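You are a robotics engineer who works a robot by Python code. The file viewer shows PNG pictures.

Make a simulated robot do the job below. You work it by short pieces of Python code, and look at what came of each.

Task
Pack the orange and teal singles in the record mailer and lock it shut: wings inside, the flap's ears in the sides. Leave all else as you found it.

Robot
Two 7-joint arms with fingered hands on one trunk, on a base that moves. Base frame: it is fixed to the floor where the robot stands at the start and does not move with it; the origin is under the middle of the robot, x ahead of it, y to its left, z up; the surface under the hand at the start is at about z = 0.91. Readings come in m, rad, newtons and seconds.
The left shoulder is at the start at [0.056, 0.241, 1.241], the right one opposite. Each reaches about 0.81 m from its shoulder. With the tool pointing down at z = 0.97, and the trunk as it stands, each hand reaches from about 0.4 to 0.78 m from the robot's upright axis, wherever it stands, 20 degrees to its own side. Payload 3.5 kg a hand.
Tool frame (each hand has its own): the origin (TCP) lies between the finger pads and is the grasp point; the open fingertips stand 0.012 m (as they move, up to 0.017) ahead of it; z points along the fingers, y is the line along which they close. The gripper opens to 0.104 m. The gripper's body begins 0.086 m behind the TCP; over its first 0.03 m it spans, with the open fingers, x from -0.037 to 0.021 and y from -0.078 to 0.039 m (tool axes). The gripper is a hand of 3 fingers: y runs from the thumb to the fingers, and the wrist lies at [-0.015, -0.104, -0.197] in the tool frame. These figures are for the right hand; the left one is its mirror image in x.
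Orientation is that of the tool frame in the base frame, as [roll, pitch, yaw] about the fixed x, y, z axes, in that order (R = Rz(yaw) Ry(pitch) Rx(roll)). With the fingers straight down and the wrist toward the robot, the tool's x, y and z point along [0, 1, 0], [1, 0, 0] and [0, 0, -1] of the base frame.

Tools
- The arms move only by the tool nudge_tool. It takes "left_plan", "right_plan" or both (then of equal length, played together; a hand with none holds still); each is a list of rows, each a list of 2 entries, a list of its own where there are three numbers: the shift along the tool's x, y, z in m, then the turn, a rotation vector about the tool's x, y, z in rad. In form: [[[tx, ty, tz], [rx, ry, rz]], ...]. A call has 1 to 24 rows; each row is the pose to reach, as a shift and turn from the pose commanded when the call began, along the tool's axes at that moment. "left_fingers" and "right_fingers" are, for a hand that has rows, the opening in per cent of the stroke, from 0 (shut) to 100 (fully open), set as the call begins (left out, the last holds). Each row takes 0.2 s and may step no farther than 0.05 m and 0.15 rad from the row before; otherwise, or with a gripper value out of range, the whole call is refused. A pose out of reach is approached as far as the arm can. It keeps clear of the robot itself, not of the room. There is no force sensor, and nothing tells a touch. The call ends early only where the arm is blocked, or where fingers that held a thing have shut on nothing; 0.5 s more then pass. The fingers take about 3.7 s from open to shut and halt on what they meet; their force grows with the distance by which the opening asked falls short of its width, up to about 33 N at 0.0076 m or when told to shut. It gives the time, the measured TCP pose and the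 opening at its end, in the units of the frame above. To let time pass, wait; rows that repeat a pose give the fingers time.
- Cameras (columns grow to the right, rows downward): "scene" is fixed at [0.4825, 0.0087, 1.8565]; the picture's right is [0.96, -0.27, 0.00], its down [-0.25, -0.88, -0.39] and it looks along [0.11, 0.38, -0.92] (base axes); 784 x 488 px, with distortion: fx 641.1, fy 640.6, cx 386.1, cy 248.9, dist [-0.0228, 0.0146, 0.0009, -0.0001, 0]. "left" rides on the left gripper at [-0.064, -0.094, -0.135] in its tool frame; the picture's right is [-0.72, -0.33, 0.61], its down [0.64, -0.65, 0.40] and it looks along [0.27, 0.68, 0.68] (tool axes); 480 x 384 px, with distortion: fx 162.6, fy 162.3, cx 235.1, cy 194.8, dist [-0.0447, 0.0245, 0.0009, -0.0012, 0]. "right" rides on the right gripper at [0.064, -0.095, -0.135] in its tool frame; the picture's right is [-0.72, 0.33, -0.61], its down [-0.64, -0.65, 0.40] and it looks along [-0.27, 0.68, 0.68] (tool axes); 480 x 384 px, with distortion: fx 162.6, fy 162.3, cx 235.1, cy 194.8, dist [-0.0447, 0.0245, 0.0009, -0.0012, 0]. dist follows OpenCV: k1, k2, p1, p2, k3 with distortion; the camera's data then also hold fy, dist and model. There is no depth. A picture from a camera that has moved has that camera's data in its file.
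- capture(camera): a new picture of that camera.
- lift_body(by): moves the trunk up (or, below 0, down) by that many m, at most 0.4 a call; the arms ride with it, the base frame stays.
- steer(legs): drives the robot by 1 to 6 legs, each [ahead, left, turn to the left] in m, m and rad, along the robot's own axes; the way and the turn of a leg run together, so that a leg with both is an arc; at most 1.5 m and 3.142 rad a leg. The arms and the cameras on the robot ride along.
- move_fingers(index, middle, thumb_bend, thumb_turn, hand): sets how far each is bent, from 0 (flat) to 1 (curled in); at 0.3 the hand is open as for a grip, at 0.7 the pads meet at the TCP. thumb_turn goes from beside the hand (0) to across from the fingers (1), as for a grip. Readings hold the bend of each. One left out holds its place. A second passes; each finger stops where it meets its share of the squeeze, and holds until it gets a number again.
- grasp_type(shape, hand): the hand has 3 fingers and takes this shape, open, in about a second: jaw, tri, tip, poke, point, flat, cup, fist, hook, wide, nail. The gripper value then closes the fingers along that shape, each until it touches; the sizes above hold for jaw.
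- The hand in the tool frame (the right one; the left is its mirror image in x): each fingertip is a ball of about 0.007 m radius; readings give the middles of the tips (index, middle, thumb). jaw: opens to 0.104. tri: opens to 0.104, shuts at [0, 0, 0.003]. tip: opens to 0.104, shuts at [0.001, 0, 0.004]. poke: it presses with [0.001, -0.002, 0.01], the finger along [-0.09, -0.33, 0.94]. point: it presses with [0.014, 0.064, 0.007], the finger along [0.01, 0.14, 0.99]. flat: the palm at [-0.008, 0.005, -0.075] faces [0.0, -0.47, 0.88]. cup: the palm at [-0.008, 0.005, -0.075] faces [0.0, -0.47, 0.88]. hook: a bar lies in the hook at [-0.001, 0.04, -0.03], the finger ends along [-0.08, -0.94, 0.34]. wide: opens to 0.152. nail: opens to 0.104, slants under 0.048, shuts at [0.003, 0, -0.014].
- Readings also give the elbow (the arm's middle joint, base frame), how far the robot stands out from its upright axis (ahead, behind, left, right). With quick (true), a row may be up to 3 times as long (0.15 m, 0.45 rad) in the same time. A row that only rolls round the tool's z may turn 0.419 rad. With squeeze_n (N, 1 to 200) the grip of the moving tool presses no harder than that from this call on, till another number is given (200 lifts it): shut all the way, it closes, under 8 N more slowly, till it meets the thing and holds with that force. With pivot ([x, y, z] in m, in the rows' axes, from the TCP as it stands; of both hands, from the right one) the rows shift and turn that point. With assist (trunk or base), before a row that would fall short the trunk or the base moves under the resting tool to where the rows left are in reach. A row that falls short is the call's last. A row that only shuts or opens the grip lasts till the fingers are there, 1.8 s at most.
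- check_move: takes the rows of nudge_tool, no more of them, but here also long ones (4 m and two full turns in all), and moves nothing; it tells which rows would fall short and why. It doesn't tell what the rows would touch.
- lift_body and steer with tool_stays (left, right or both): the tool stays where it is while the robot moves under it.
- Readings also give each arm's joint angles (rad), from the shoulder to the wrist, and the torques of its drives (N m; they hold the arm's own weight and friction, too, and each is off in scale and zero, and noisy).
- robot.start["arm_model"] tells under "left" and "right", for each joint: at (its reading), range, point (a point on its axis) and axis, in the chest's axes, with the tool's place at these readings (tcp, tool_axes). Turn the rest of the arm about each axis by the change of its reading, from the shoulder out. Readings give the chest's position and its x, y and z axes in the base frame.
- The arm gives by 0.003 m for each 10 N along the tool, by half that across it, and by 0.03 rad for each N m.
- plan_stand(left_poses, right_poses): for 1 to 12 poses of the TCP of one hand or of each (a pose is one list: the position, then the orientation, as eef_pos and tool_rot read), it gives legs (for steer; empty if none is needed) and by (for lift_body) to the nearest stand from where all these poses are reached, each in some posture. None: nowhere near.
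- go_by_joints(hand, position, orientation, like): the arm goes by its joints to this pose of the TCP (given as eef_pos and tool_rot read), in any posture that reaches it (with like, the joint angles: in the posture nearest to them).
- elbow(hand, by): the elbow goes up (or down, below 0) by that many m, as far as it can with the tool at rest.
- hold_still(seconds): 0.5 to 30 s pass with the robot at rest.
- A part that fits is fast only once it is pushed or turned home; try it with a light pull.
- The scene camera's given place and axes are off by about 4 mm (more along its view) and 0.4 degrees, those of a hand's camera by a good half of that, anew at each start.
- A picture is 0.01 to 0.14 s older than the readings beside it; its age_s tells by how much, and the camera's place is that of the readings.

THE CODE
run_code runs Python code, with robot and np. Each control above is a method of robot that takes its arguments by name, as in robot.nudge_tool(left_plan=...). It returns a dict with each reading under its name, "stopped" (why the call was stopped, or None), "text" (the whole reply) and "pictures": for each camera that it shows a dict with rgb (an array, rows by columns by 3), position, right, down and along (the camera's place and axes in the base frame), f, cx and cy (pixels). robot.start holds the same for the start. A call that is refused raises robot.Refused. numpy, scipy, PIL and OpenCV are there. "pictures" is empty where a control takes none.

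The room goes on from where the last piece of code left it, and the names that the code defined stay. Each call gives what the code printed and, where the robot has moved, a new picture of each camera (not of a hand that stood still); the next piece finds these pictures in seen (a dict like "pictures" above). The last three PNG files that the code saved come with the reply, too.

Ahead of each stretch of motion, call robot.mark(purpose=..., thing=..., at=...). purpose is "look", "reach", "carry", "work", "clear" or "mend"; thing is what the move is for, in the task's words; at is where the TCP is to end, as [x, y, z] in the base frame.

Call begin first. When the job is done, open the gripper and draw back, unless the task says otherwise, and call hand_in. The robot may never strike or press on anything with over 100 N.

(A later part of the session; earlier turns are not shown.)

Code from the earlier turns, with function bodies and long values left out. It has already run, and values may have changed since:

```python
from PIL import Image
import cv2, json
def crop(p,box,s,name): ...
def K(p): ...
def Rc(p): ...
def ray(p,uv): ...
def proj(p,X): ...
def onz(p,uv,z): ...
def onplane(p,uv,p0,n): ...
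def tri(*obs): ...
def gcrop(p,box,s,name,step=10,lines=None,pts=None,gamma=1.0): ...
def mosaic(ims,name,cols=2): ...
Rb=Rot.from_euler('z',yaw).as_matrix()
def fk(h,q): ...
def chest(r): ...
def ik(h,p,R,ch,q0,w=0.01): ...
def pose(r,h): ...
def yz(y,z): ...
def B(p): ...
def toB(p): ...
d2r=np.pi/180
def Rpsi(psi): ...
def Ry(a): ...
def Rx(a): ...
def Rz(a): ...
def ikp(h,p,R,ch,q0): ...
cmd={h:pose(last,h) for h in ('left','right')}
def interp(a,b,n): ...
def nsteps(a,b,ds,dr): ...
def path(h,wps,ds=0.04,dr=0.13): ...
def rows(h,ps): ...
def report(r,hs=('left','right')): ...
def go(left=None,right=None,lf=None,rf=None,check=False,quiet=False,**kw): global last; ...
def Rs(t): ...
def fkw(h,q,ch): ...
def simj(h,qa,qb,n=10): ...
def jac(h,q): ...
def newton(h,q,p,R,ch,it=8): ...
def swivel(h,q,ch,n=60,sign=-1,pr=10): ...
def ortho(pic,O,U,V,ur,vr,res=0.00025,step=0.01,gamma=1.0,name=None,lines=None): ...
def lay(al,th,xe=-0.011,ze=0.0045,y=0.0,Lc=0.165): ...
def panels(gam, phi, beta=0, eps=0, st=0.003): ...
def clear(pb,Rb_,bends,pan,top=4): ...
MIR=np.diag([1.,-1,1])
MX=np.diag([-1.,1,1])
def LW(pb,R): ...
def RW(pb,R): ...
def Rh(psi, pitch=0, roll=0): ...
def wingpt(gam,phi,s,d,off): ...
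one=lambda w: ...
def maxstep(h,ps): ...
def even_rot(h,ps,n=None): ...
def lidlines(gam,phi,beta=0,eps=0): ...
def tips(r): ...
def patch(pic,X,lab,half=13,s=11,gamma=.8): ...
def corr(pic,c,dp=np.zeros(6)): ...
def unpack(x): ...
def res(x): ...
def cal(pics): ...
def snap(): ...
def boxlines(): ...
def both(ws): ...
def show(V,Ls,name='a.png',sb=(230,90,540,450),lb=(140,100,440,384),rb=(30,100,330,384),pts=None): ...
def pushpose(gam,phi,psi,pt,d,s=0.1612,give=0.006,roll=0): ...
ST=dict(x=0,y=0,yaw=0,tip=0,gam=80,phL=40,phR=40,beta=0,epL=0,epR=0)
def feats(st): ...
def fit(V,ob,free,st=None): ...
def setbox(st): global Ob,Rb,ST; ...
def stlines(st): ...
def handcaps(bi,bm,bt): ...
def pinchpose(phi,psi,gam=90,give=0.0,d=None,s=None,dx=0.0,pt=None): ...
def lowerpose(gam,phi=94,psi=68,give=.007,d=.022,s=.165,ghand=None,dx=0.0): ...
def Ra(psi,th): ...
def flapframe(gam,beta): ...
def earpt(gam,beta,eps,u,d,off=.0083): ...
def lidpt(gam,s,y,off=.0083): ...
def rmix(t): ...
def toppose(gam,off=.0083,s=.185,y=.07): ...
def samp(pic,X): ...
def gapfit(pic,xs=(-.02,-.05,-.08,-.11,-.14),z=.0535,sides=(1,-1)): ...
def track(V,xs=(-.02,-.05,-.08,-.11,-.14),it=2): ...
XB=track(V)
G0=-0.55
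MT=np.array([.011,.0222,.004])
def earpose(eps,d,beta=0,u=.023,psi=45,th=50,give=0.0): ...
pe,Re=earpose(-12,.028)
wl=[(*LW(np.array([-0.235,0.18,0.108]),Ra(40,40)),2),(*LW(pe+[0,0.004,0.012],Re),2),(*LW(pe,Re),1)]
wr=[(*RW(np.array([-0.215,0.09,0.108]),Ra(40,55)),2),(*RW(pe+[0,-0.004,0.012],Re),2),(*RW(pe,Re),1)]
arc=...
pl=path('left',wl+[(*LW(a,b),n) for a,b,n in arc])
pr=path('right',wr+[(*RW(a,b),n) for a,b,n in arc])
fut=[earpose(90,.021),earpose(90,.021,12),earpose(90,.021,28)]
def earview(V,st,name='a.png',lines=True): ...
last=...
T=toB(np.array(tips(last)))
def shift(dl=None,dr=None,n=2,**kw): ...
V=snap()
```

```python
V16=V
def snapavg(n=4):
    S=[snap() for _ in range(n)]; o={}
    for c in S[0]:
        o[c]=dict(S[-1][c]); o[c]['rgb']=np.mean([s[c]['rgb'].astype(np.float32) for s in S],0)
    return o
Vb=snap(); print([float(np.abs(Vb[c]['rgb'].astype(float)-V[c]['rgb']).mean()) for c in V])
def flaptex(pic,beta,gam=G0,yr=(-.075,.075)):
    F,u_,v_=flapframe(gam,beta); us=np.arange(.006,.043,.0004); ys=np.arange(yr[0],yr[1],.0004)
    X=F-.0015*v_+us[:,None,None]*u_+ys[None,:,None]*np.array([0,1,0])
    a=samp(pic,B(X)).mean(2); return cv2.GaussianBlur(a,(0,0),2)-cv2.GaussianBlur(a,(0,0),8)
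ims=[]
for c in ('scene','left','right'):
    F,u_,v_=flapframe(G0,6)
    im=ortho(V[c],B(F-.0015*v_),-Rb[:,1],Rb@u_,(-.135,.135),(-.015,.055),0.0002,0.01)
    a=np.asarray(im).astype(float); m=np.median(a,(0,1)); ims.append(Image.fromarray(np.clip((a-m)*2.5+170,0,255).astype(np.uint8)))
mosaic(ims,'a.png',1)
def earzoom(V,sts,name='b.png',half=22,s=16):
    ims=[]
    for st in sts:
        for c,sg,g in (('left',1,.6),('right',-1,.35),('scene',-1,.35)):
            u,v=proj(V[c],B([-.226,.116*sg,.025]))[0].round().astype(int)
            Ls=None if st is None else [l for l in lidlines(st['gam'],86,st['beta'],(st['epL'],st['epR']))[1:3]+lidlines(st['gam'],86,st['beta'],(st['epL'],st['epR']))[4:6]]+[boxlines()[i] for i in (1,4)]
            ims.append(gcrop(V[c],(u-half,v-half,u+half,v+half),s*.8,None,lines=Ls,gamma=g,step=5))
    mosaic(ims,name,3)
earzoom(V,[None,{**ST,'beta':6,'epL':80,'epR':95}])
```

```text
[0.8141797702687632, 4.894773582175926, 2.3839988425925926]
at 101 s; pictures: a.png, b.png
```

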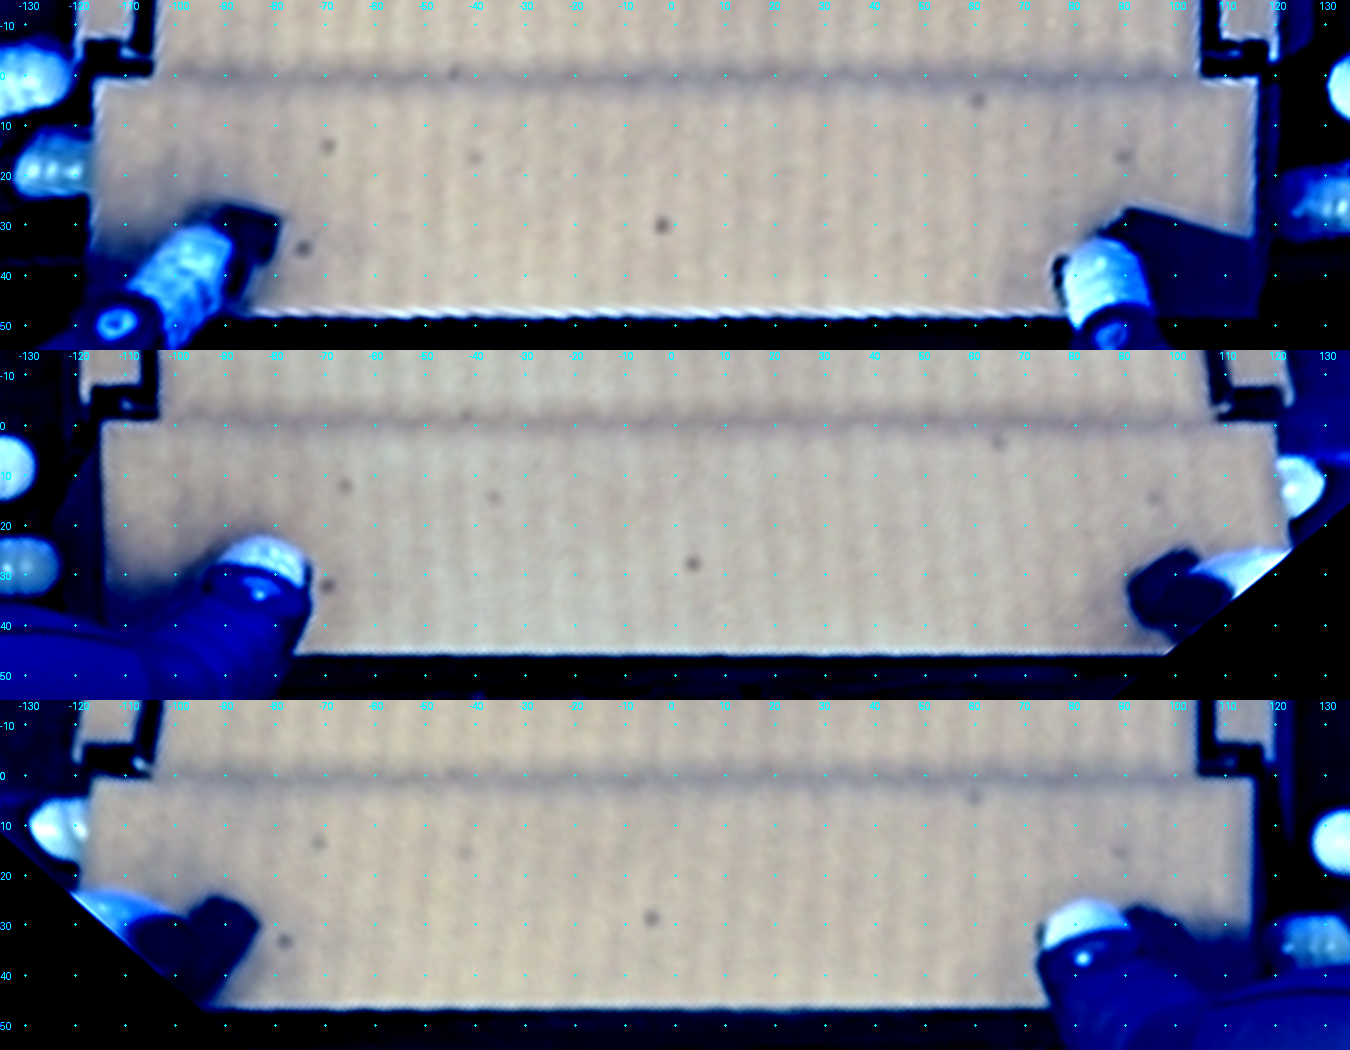

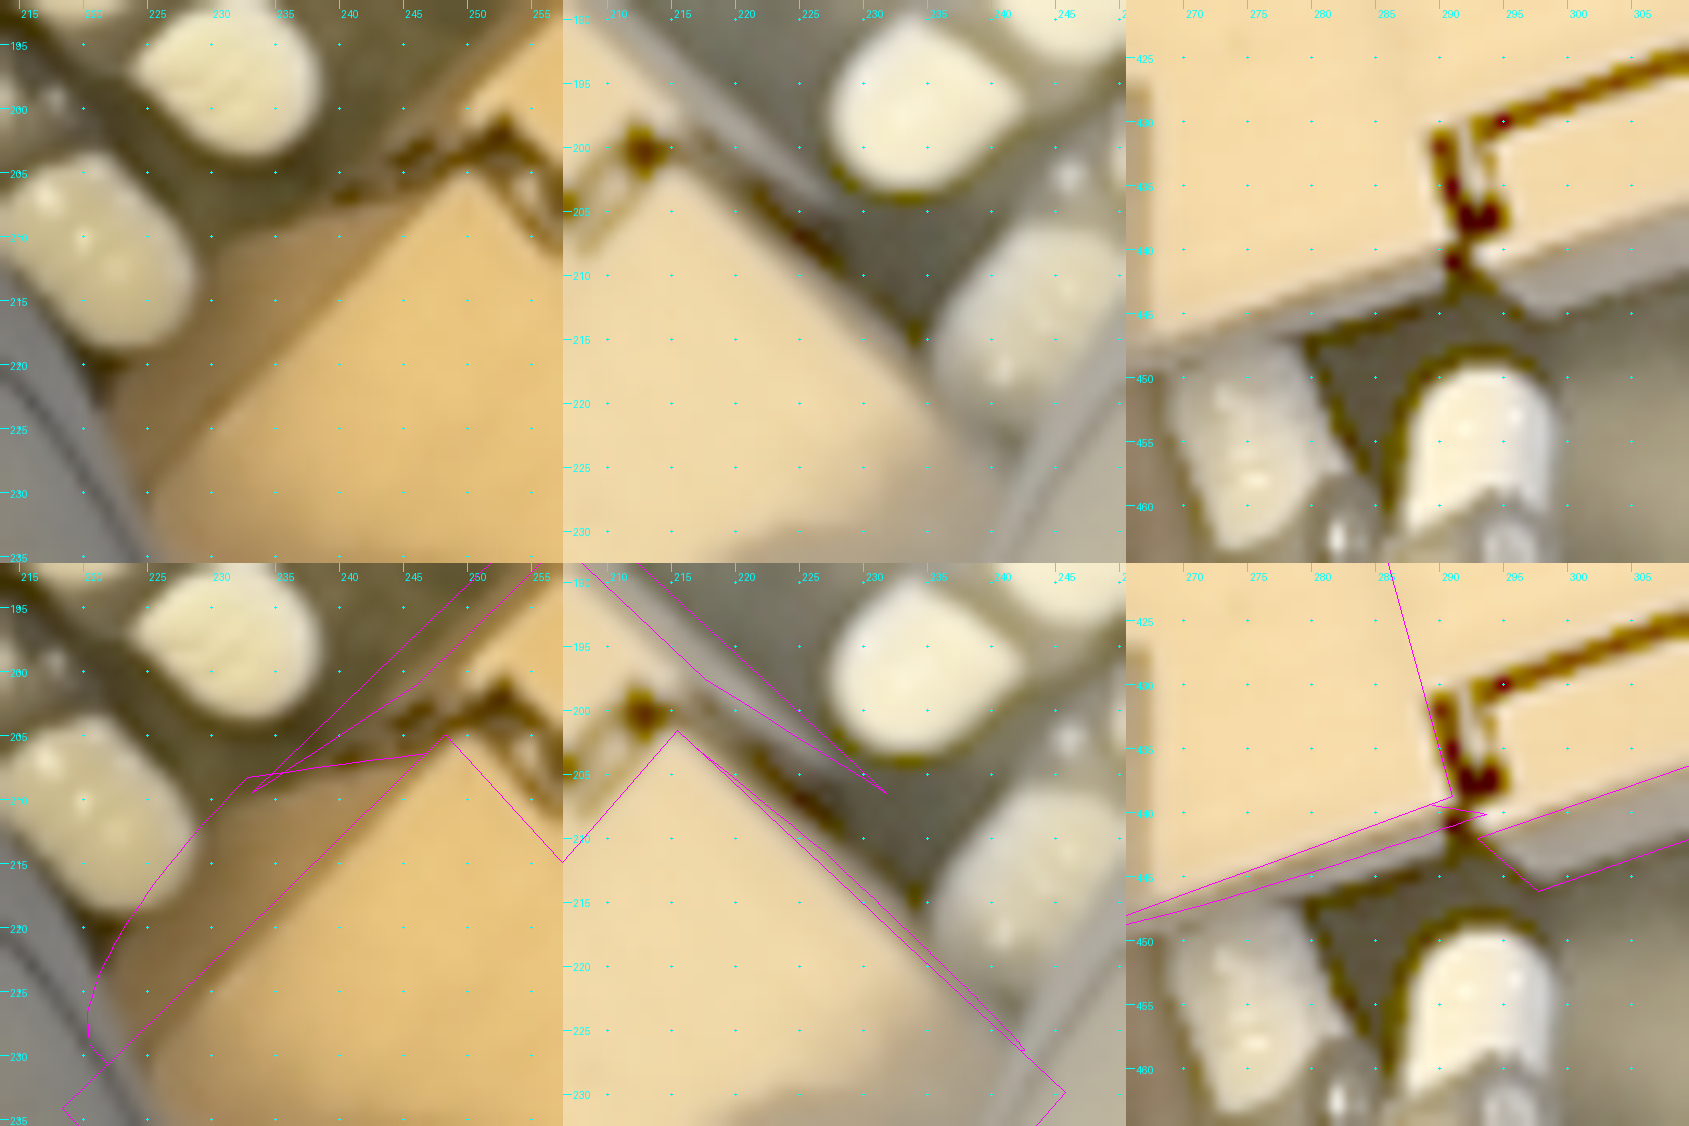

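```python
def register(V):
    # shift each hand camera so that the near top corner of the mailer matches the scene camera's view
    o=dict(V)
    for c,sg in (('left',1),('right',-1)):
        xs=np.arange(-.2205,-.17,.0003); ys=sg*np.arange(.09,.1165,.0003)
        X=B(np.array([[[x,y,.053] for y in ys] for x in xs]))
        ref=cv2.GaussianBlur(samp(V['scene'],X)[...,0],(0,0),1.5); ref=(ref-ref.mean())/ref.std()
        def f(d):
            a=cv2.GaussianBlur(samp(V[c],X+Rb@np.array([d[0],d[1],0])*1e-3)[...,0],(0,0),2.); return ((a-a.mean())/a.std()-ref).ravel()
        best=min(((f([a,b])**2).mean(),a,b) for a in np.arange(-3,3.1,.5) for b in np.arange(-3,3.1,.5))
        best=min(((f([a,b])**2).mean(),a,b) for a in best[1]+np.arange(-.5,.51,.1) for b in best[2]+np.arange(-.5,.51,.1))
        o[c]=dict(V[c]); o[c]['position']=V[c]['position']-Rb@np.array([best[1],best[2],0])*1e-3
        print(c,'reg',np.round(best,2),'cam',toB(o[c]['position']))
    return o
def earortho(V,beta,name='a.png'):
    F,u_,v_=flapframe(G0,beta); zt=(F+.0062*u_+.0413*v_)[2]; ims=[]
    for c,sg,lo,hi in (('left',1,10,150),('right',-1,0,60),('scene',-1,0,90)):
        pic=dict(V[c]); pic['rgb']=np.clip((V[c]['rgb']-lo)*255/(hi-lo),0,255).astype(np.float32)
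        e=[F+.0418*(np.sin(a)*u_+np.cos(a)*v_)+[0,.1172,0] for a in np.linspace(.15,np.pi/2,10)]; e=[F+.0025*u_+[0,.1172,0]]+e
        w=[np.array(p) for p in [[-.216,.1213,.0515],[-.216,.1213,.003],[-.19,.1213,.003]]]
        cb=toB(pic['position'])*[1,sg,1]
        pj=lambda Q:[((cb+(q-cb)*(zt-cb[2])/(q[2]-cb[2]))*[-1,1,1])[[1,0]] for q in Q]
        ims.append([ortho(pic,B([0,0,zt]),sg*Rb[:,1],-Rb[:,0],(.095,.135),(.185,.25),0.0001,0.005,gamma=.8,lines=L) for L in (None,[pj(e),pj(w)])])
    mosaic([i[0] for i in ims]+[i[1] for i in ims],name,3)
V=register(snapavg(4)); earortho(V,1)
```

```text
left reg [ 0.05  1.8  -2.1 ] cam [-0.2999  0.1376  0.2207]
right reg [0.05 0.4  0.9 ] cam [-0.3048 -0.1372  0.2169]
at 101 s; pictures: a.png
```

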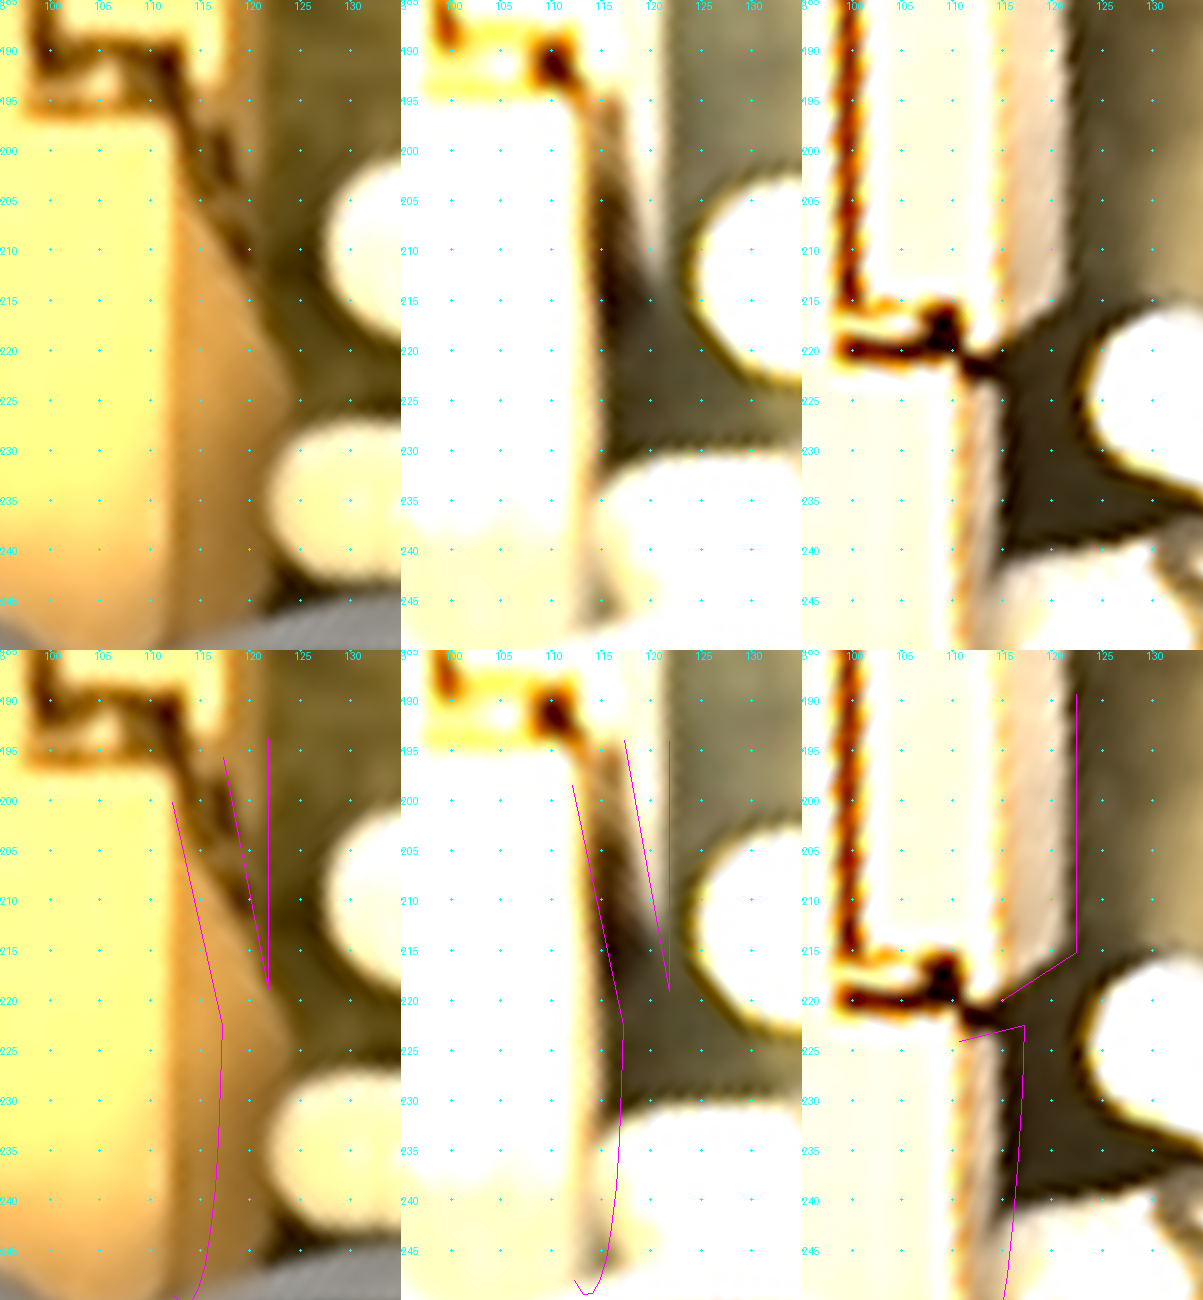

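```python
def turn(al,ar,dl=(0,0,0),dr=(0,0,0),n=3,**kw):
    Fw=B(flapframe(G0,0)[0]); o=[]
    for h,a,d in (('left',al,dl),('right',ar,dr)):
        if a is None: o.append(None); continue
        p,R=cmd[h]; ps=[]
        for t in np.linspace(0,1,n+1)[1:]:
            Q=Rb@Ry(-a*t)@Rb.T; ps.append((Fw+Q@(p-Fw)+Rb@np.array(d,float)*t,Q@R))
        o.append(ps)
    r=go(*o,**kw); print(toB(np.array(tips(last)))); return r
def flapangle(V):
    best=[]
    for b in np.arange(-2,45,1.0):
        F,u_,v_=flapframe(G0,b); us=np.arange(-.004,.044,.0005); ys=np.arange(-.072,.066,.0005)
        X=B(F-.0015*v_+us[:,None,None]*u_+ys[None,:,None]*np.array([0,1,0])); A=[]
        for c in ('scene','left','right'):
            a=samp(V[c],X).mean(2); a=cv2.GaussianBlur(a,(0,0),1.5)-cv2.GaussianBlur(a,(0,0),5); a-=a.mean(1,keepdims=True); A.append(a/a.std())
        best.append((round(float((A[0]*A[1]).mean()+(A[0]*A[2]).mean()+(A[1]*A[2]).mean())/3,3),float(b)))
    best.sort(reverse=True); print('beta',best[:3]); return best[0][1]
def look():
    global V
    V=snapavg(3); track(V); V=register(V); b=flapangle(V); ST['beta']=b; earortho(V,b); return b
flapangle(V)
robot.mark(purpose='work',thing="flap's ears",at=LW(*earpose(90,.024,22))[0].tolist())
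r=turn(6,6,(0,-0.0056,0),(0,-0.0007,0),4)
b=look()
```

```text
beta [(0.846, -1.0), (0.833, 0.0), (0.729, -2.0)]
t 102.6 stopped None
  left p [0.3509 0.3642 0.9575] box [-0.2439  0.1048  0.0505] err [-0.0019 -0.0002  0.0008] [ 0.003  0.003 -0.002] w 0.0505 bend [0.44, 0.49, 0.53, 1.0]
     q [0.11, 0.567, -0.829, 2.145, -0.136, -1.141, 2.52] tq [4.31, 0.82, 2.93, 4.77, -0.52, 0.59, -0.05] elb [0.0011, 0.6323, 1.0734] 
     tips [[-0.0063, 0.0418, 0.0042], [0.0148, 0.0353, 0.0045], [-0.0001, -0.0245, 0.0031]]
  right p [0.3589 0.1525 0.957 ] box [-0.2469 -0.107   0.05  ] err [-0.002   0.0003  0.0001] [0.004 0.003 0.   ] w 0.0512 bend [0.43, 0.6, 0.58, 1.0]
     q [0.077, 0.656, -0.833, 2.194, -0.176, -1.152, 2.644] tq [4.05, 3.02, 2.63, 5.26, -0.61, 0.71, 0.05] elb [0.0515, -0.1595, 1.0907] 
     tips [[0.0062, 0.0416, 0.0032], [-0.0125, 0.0219, 0.0026], [-0.0003, -0.0242, 0.0034]]
[[-0.2158  0.1311  0.0325]
 [-0.2337  0.1266  0.0204]
 [-0.2549  0.0854  0.061 ]
 [-0.2202 -0.1344  0.0322]
 [-0.2433 -0.1206  0.0289]
 [-0.2575 -0.0874  0.0601]]
box -9.58 -12.4 -1.52 xb -0.0001 halfgap 0.1068
left reg [ 0.08  0.7  -1.4 ] cam [-0.3169  0.131   0.2101]
right reg [ 0.05  0.3  -0.6 ] cam [-0.3221 -0.1383  0.2067]
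beta [(0.807, 1.0), (0.791, 2.0), (0.678, 0.0)]
at 103 s; pictures: scene, right, left, a.png
```

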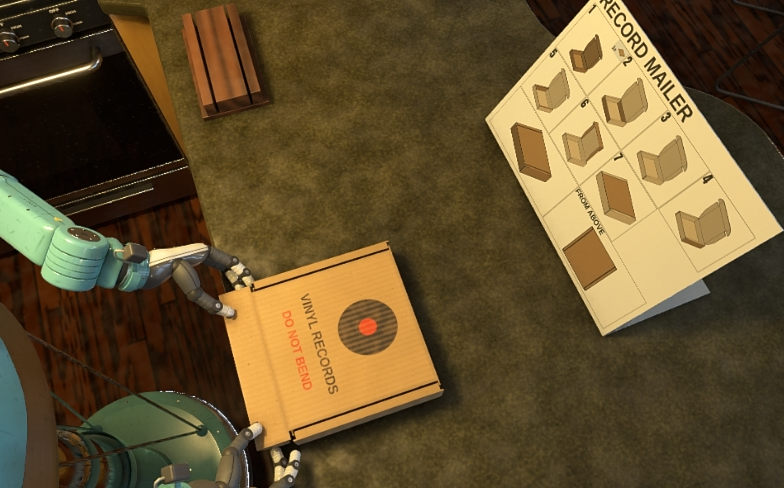

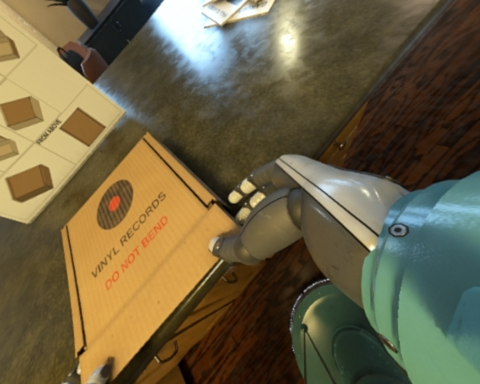

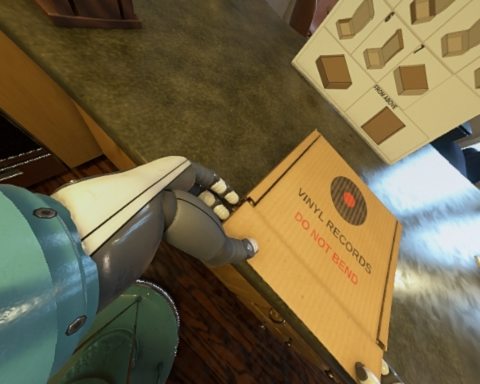

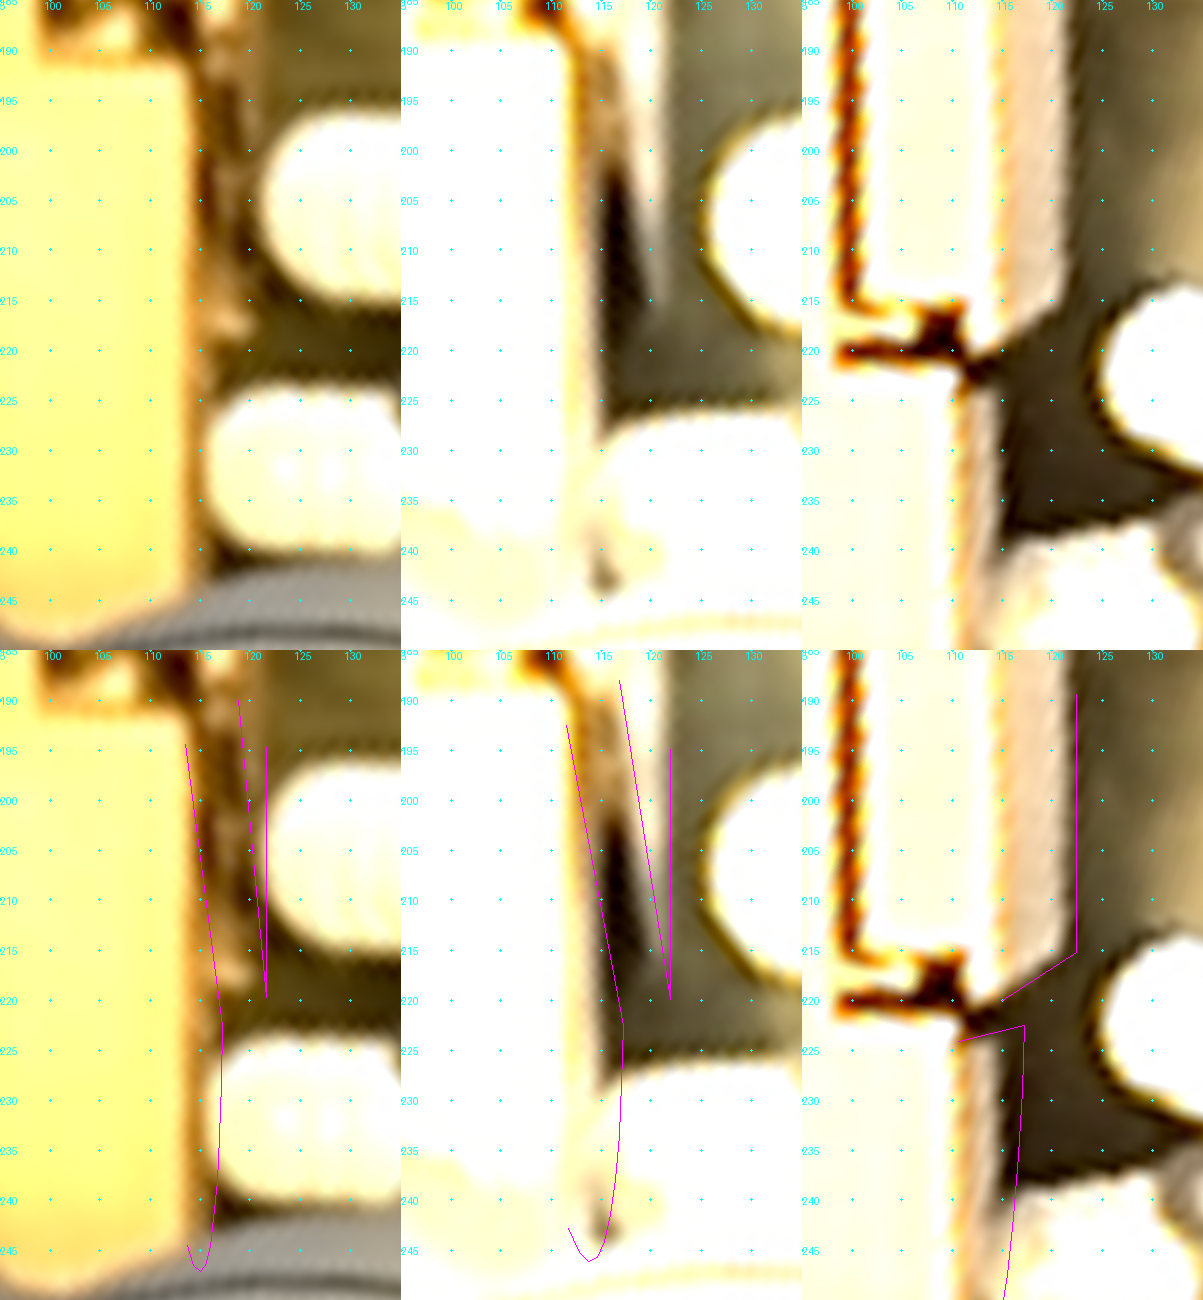

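```python
def turn(al,ar,dl=(0,0,0),dr=(0,0,0),n=3,lead=1,**kw):
    Fw=B(flapframe(G0,0)[0]); o=[]
    for h,a,d in (('left',al,dl),('right',ar,dr)):
        if a is None: o.append(None); continue
        p,R=cmd[h]; ps=[]
        for t in np.linspace(0,1,n+1)[1:]:
            Q=Rb@Ry(-a*t)@Rb.T; ps.append((Fw+Q@(p-Fw)+Rb@np.array(d,float)*min(1,t*lead),Q@R))
        o.append(ps)
    r=go(*o,**kw); print(toB(np.array(tips(last)))); return r
r=turn(7,7,(0,0.0002,0),(0,-0.0013,0),4,lead=4)
b=look()
```

```text
t 104.0 stopped None
  left p [0.3524 0.3632 0.9553] box [-0.2427  0.1031  0.0483] err [-0.0009 -0.0015  0.0016] [-0.003  0.005 -0.004] w 0.0513 bend [0.44, 0.49, 0.52, 1.0]
     q [0.051, 0.572, -0.841, 2.105, -0.323, -1.004, 2.601] tq [4.19, 0.76, 2.78, 4.6, -0.5, 0.54, -0.07] elb [-0.0167, 0.6304, 1.0723] 
     tips [[-0.0063, 0.0418, 0.0042], [0.0151, 0.033, 0.0053], [-0.0011, -0.0242, 0.0032]]
  right p [0.3595 0.1513 0.9544] box [-0.2461 -0.1089  0.0474] err [-0.002   0.0003  0.0008] [ 0.    -0.001  0.003] w 0.0515 bend [0.43, 0.6, 0.56, 1.0]
     q [-0.038, 0.614, -0.777, 2.149, -0.374, -1.005, 2.66] tq [3.59, 2.48, 2.17, 4.34, -0.33, 0.39, -0.06] elb [0.0263, -0.154, 1.0808] 
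     tips [[0.0062, 0.0416, 0.0032], [-0.0125, 0.0219, 0.0026], [0.0005, -0.0243, 0.0027]]
[[-0.2127  0.1293  0.0336]
 [-0.2301  0.1225  0.0199]
 [-0.2541  0.0839  0.0582]
 [-0.2172 -0.1361  0.0332]
 [-0.2398 -0.1225  0.027 ]
 [-0.2579 -0.0897  0.057 ]]
box -9.58 -12.4 -1.52 xb -0.0001 halfgap 0.1068
left reg [ 0.08  2.   -1.  ] cam [-0.3353  0.1326  0.1978]
right reg [ 0.06  0.4  -0.4 ] cam [-0.3403 -0.14    0.1937]
beta [(0.837, 5.0), (0.819, 6.0), (0.698, 4.0)]
at 104 s; pictures: scene, right, left, a.png
```

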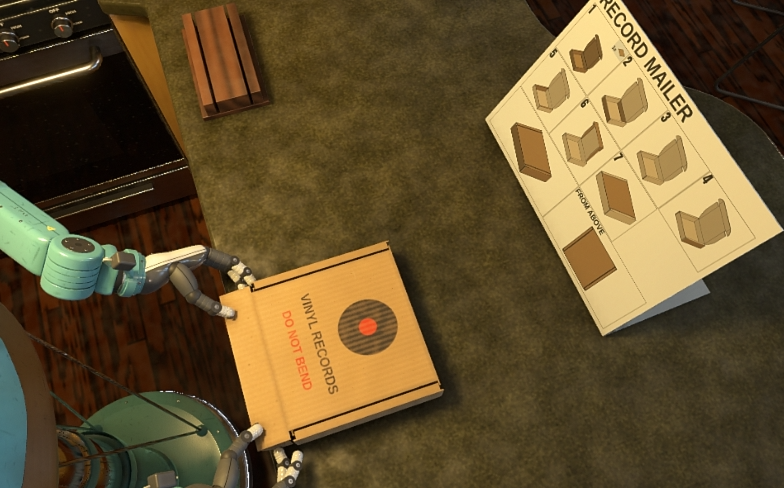

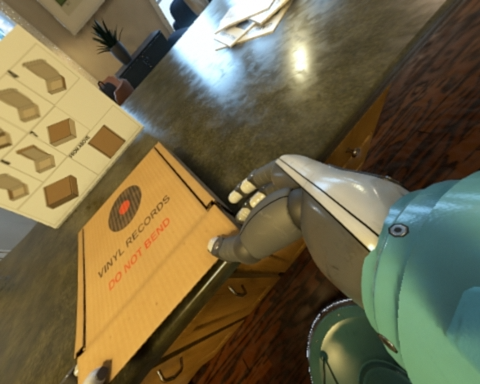

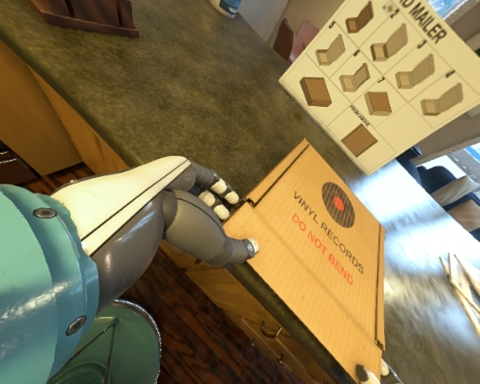

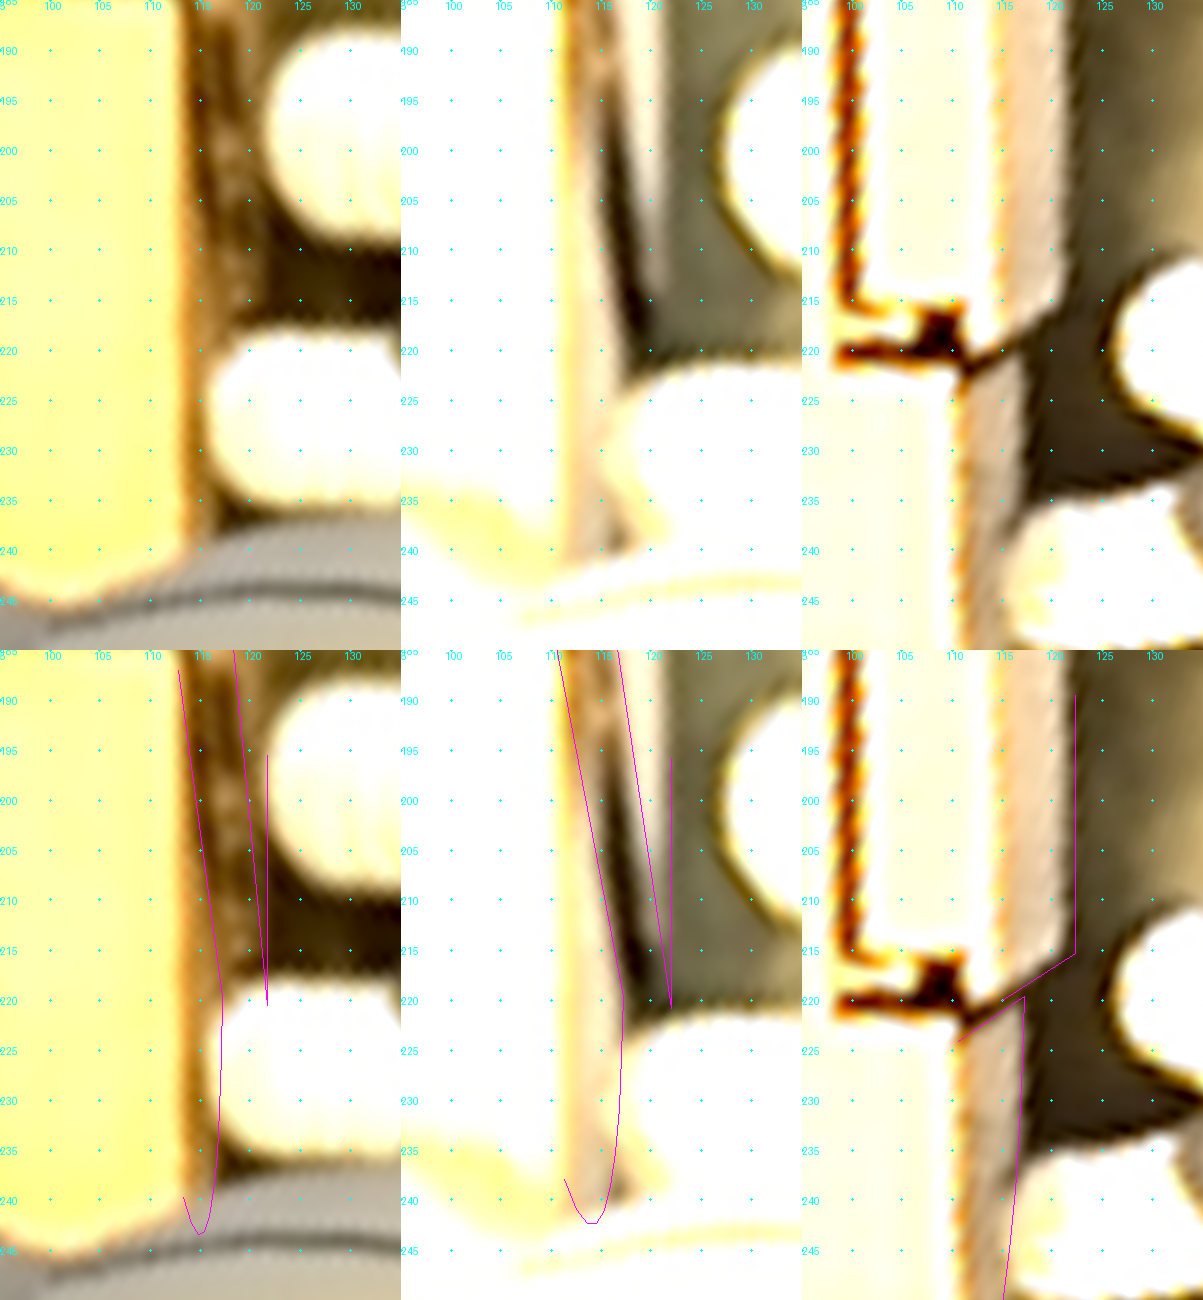

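```python
r=turn(8,8,(-0.001,0,-0.002),(-0.0005,0.0002,-0.002),5)
b=look()
```

```text
t 105.2 stopped None
  left p [0.3526 0.3639 0.9502] box [-0.2424  0.1038  0.0432] err [-0.0007 -0.0008  0.0018] [-0.004 -0.003 -0.003] w 0.051 bend [0.44, 0.49, 0.52, 1.0]
     q [-0.091, 0.496, -0.742, 2.03, -0.562, -0.794, 2.632] tq [1.64, 1.0, 1.78, 3.94, -0.39, 0.32, -0.19] elb [-0.0504, 0.6082, 1.0672] 
     tips [[-0.0063, 0.0418, 0.0042], [0.0152, 0.0349, 0.0048], [-0.0014, -0.0236, 0.0028]]
  right p [0.3603 0.1509 0.9495] box [-0.2453 -0.1093  0.0425] err [-0.0017 -0.0003  0.0016] [-0.001 -0.     0.002] w 0.0511 bend [0.43, 0.6, 0.55, 1.0]
     q [-0.222, 0.466, -0.613, 2.07, -0.593, -0.766, 2.609] tq [1.27, 1.44, 0.72, 4.53, -0.35, 0.46, -0.16] elb [-0.0251, -0.1221, 1.0685] 
     tips [[0.0062, 0.0416, 0.0032], [-0.0125, 0.0219, 0.0026], [0.0023, -0.0238, 0.0032]]
[[-0.2106  0.1301  0.033 ]
 [-0.225   0.1249  0.0163]
 [-0.2549  0.0853  0.0515]
 [-0.2148 -0.1366  0.0325]
 [-0.2363 -0.1229  0.0231]
 [-0.2568 -0.0901  0.0516]]
box -9.76 -11.89 -1.38 xb -0.0001 halfgap 0.1069
left reg [ 0.08  2.4  -2.  ] cam [-0.3565  0.1337  0.1792]
right reg [ 0.07  0.1  -0.1 ] cam [-0.3591 -0.1389  0.1738]
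beta [(0.524, 13.0), (0.504, 14.0), (0.429, 12.0)]
at 105 s; pictures: scene, right, left, a.png
```

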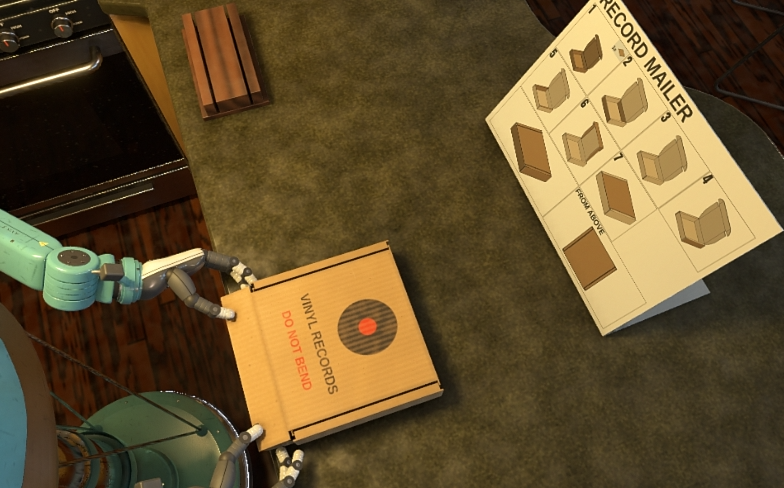

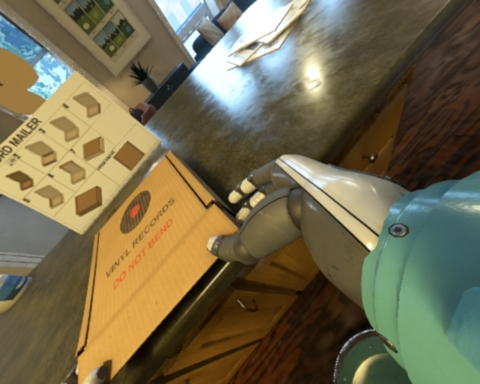

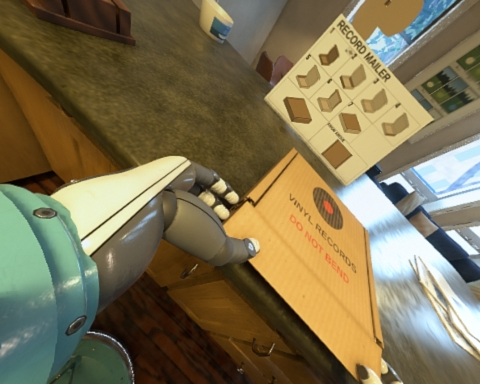

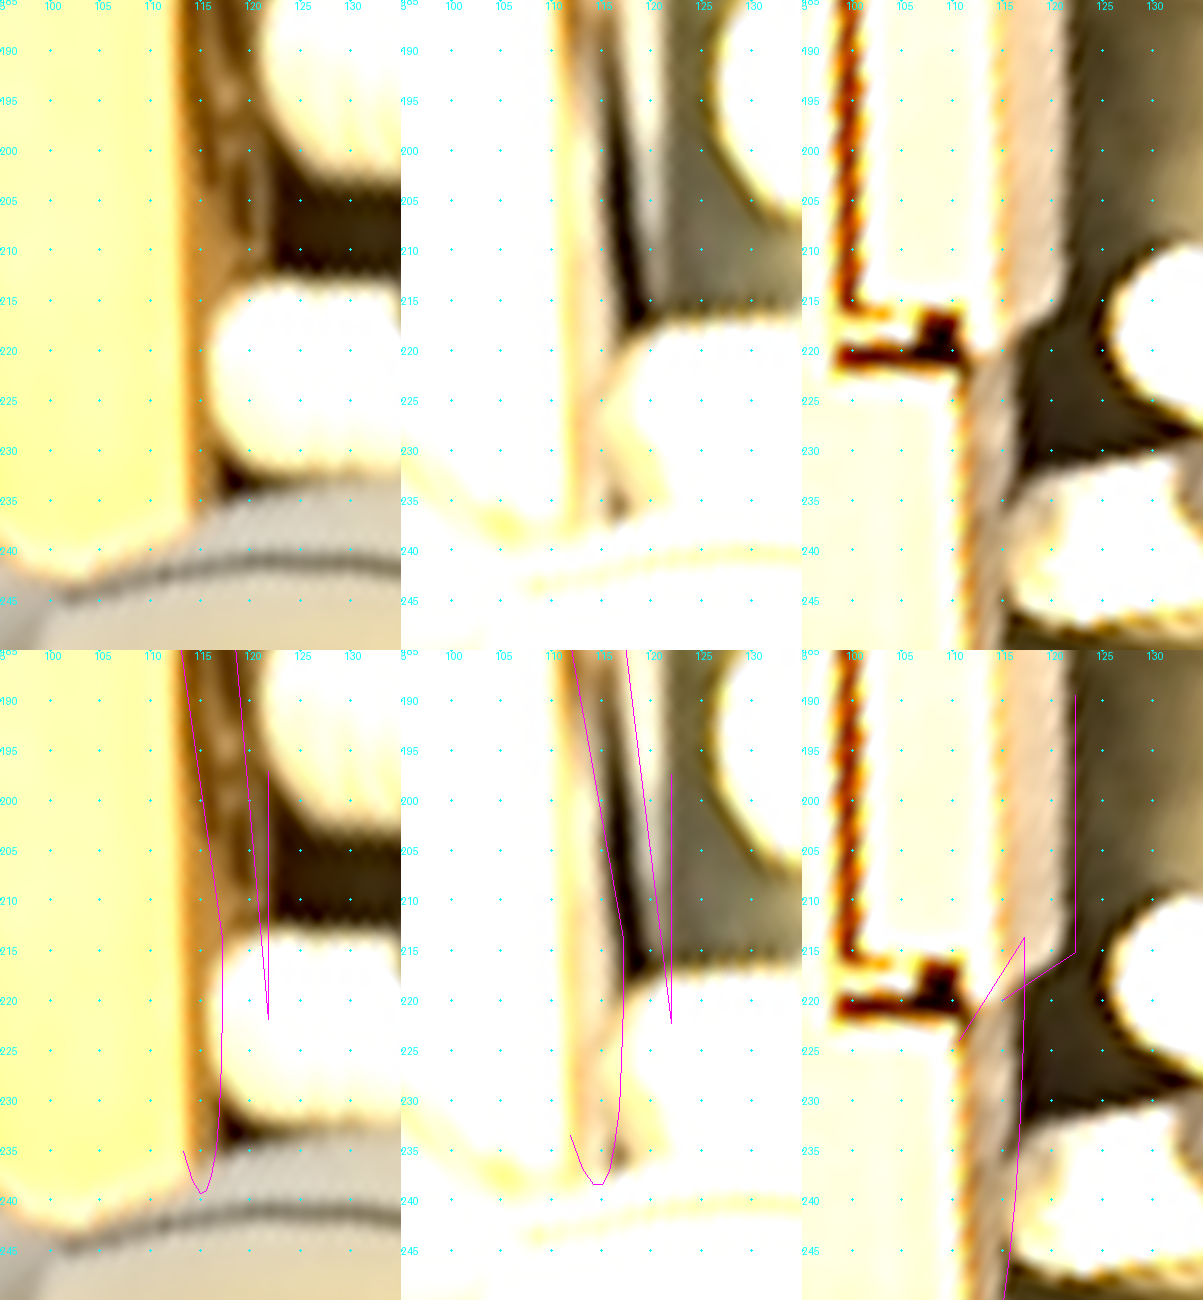

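```python
V17=V; ST17=dict(ST)
r=turn(0,2,(0.001,0.0005,-0.004),(0.001,-0.0005,-0.003),4)
b=look()
```

```text
t 106.3 stopped None
  left p [0.3527 0.3645 0.9473] box [-0.2419  0.1045  0.0403] err [-0.0016 -0.0007  0.0029] [-0.003 -0.002 -0.005] w 0.0518 bend [0.44, 0.49, 0.52, 1.0]
     q [-0.094, 0.492, -0.738, 2.014, -0.569, -0.78, 2.639] tq [1.62, 1.77, 2.09, 3.91, -0.25, 0.19, -0.14] elb [-0.0526, 0.6108, 1.0645] 
     tips [[-0.0063, 0.0418, 0.0042], [0.0152, 0.0349, 0.0048], [-0.0018, -0.0245, 0.0034]]
  right p [0.3624 0.1502 0.9454] box [-0.2433 -0.11    0.0384] err [-0.001  -0.0006  0.0014] [0.003 0.004 0.002] w 0.0524 bend [0.43, 0.6, 0.56, 0.99]
     q [-0.267, 0.408, -0.552, 2.035, -0.639, -0.679, 2.587] tq [0.76, 1.27, 0.74, 3.49, -0.24, 0.2, -0.21] elb [-0.041, -0.1027, 1.0621] 
     tips [[0.0062, 0.0416, 0.0032], [-0.0125, 0.0219, 0.0026], [0.0031, -0.0246, 0.0023]]
[[-0.2099  0.1306  0.0301]
 [-0.2243  0.1255  0.0134]
 [-0.2544  0.085   0.0491]
 [-0.2126 -0.1374  0.0292]
 [-0.2338 -0.1236  0.0193]
 [-0.2558 -0.091   0.0485]]
box -9.76 -11.75 -1.35 xb -0.0001 halfgap 0.1069
left reg [ 0.09  1.5  -1.4 ] cam [-0.3554  0.1343  0.1758]
right reg [ 0.07 -1.7  -0.5 ] cam [-0.3614 -0.1394  0.1657]
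beta [(0.36, 18.0), (0.358, 17.0), (0.294, 19.0)]
at 106 s; pictures: scene, right, left, a.png
```

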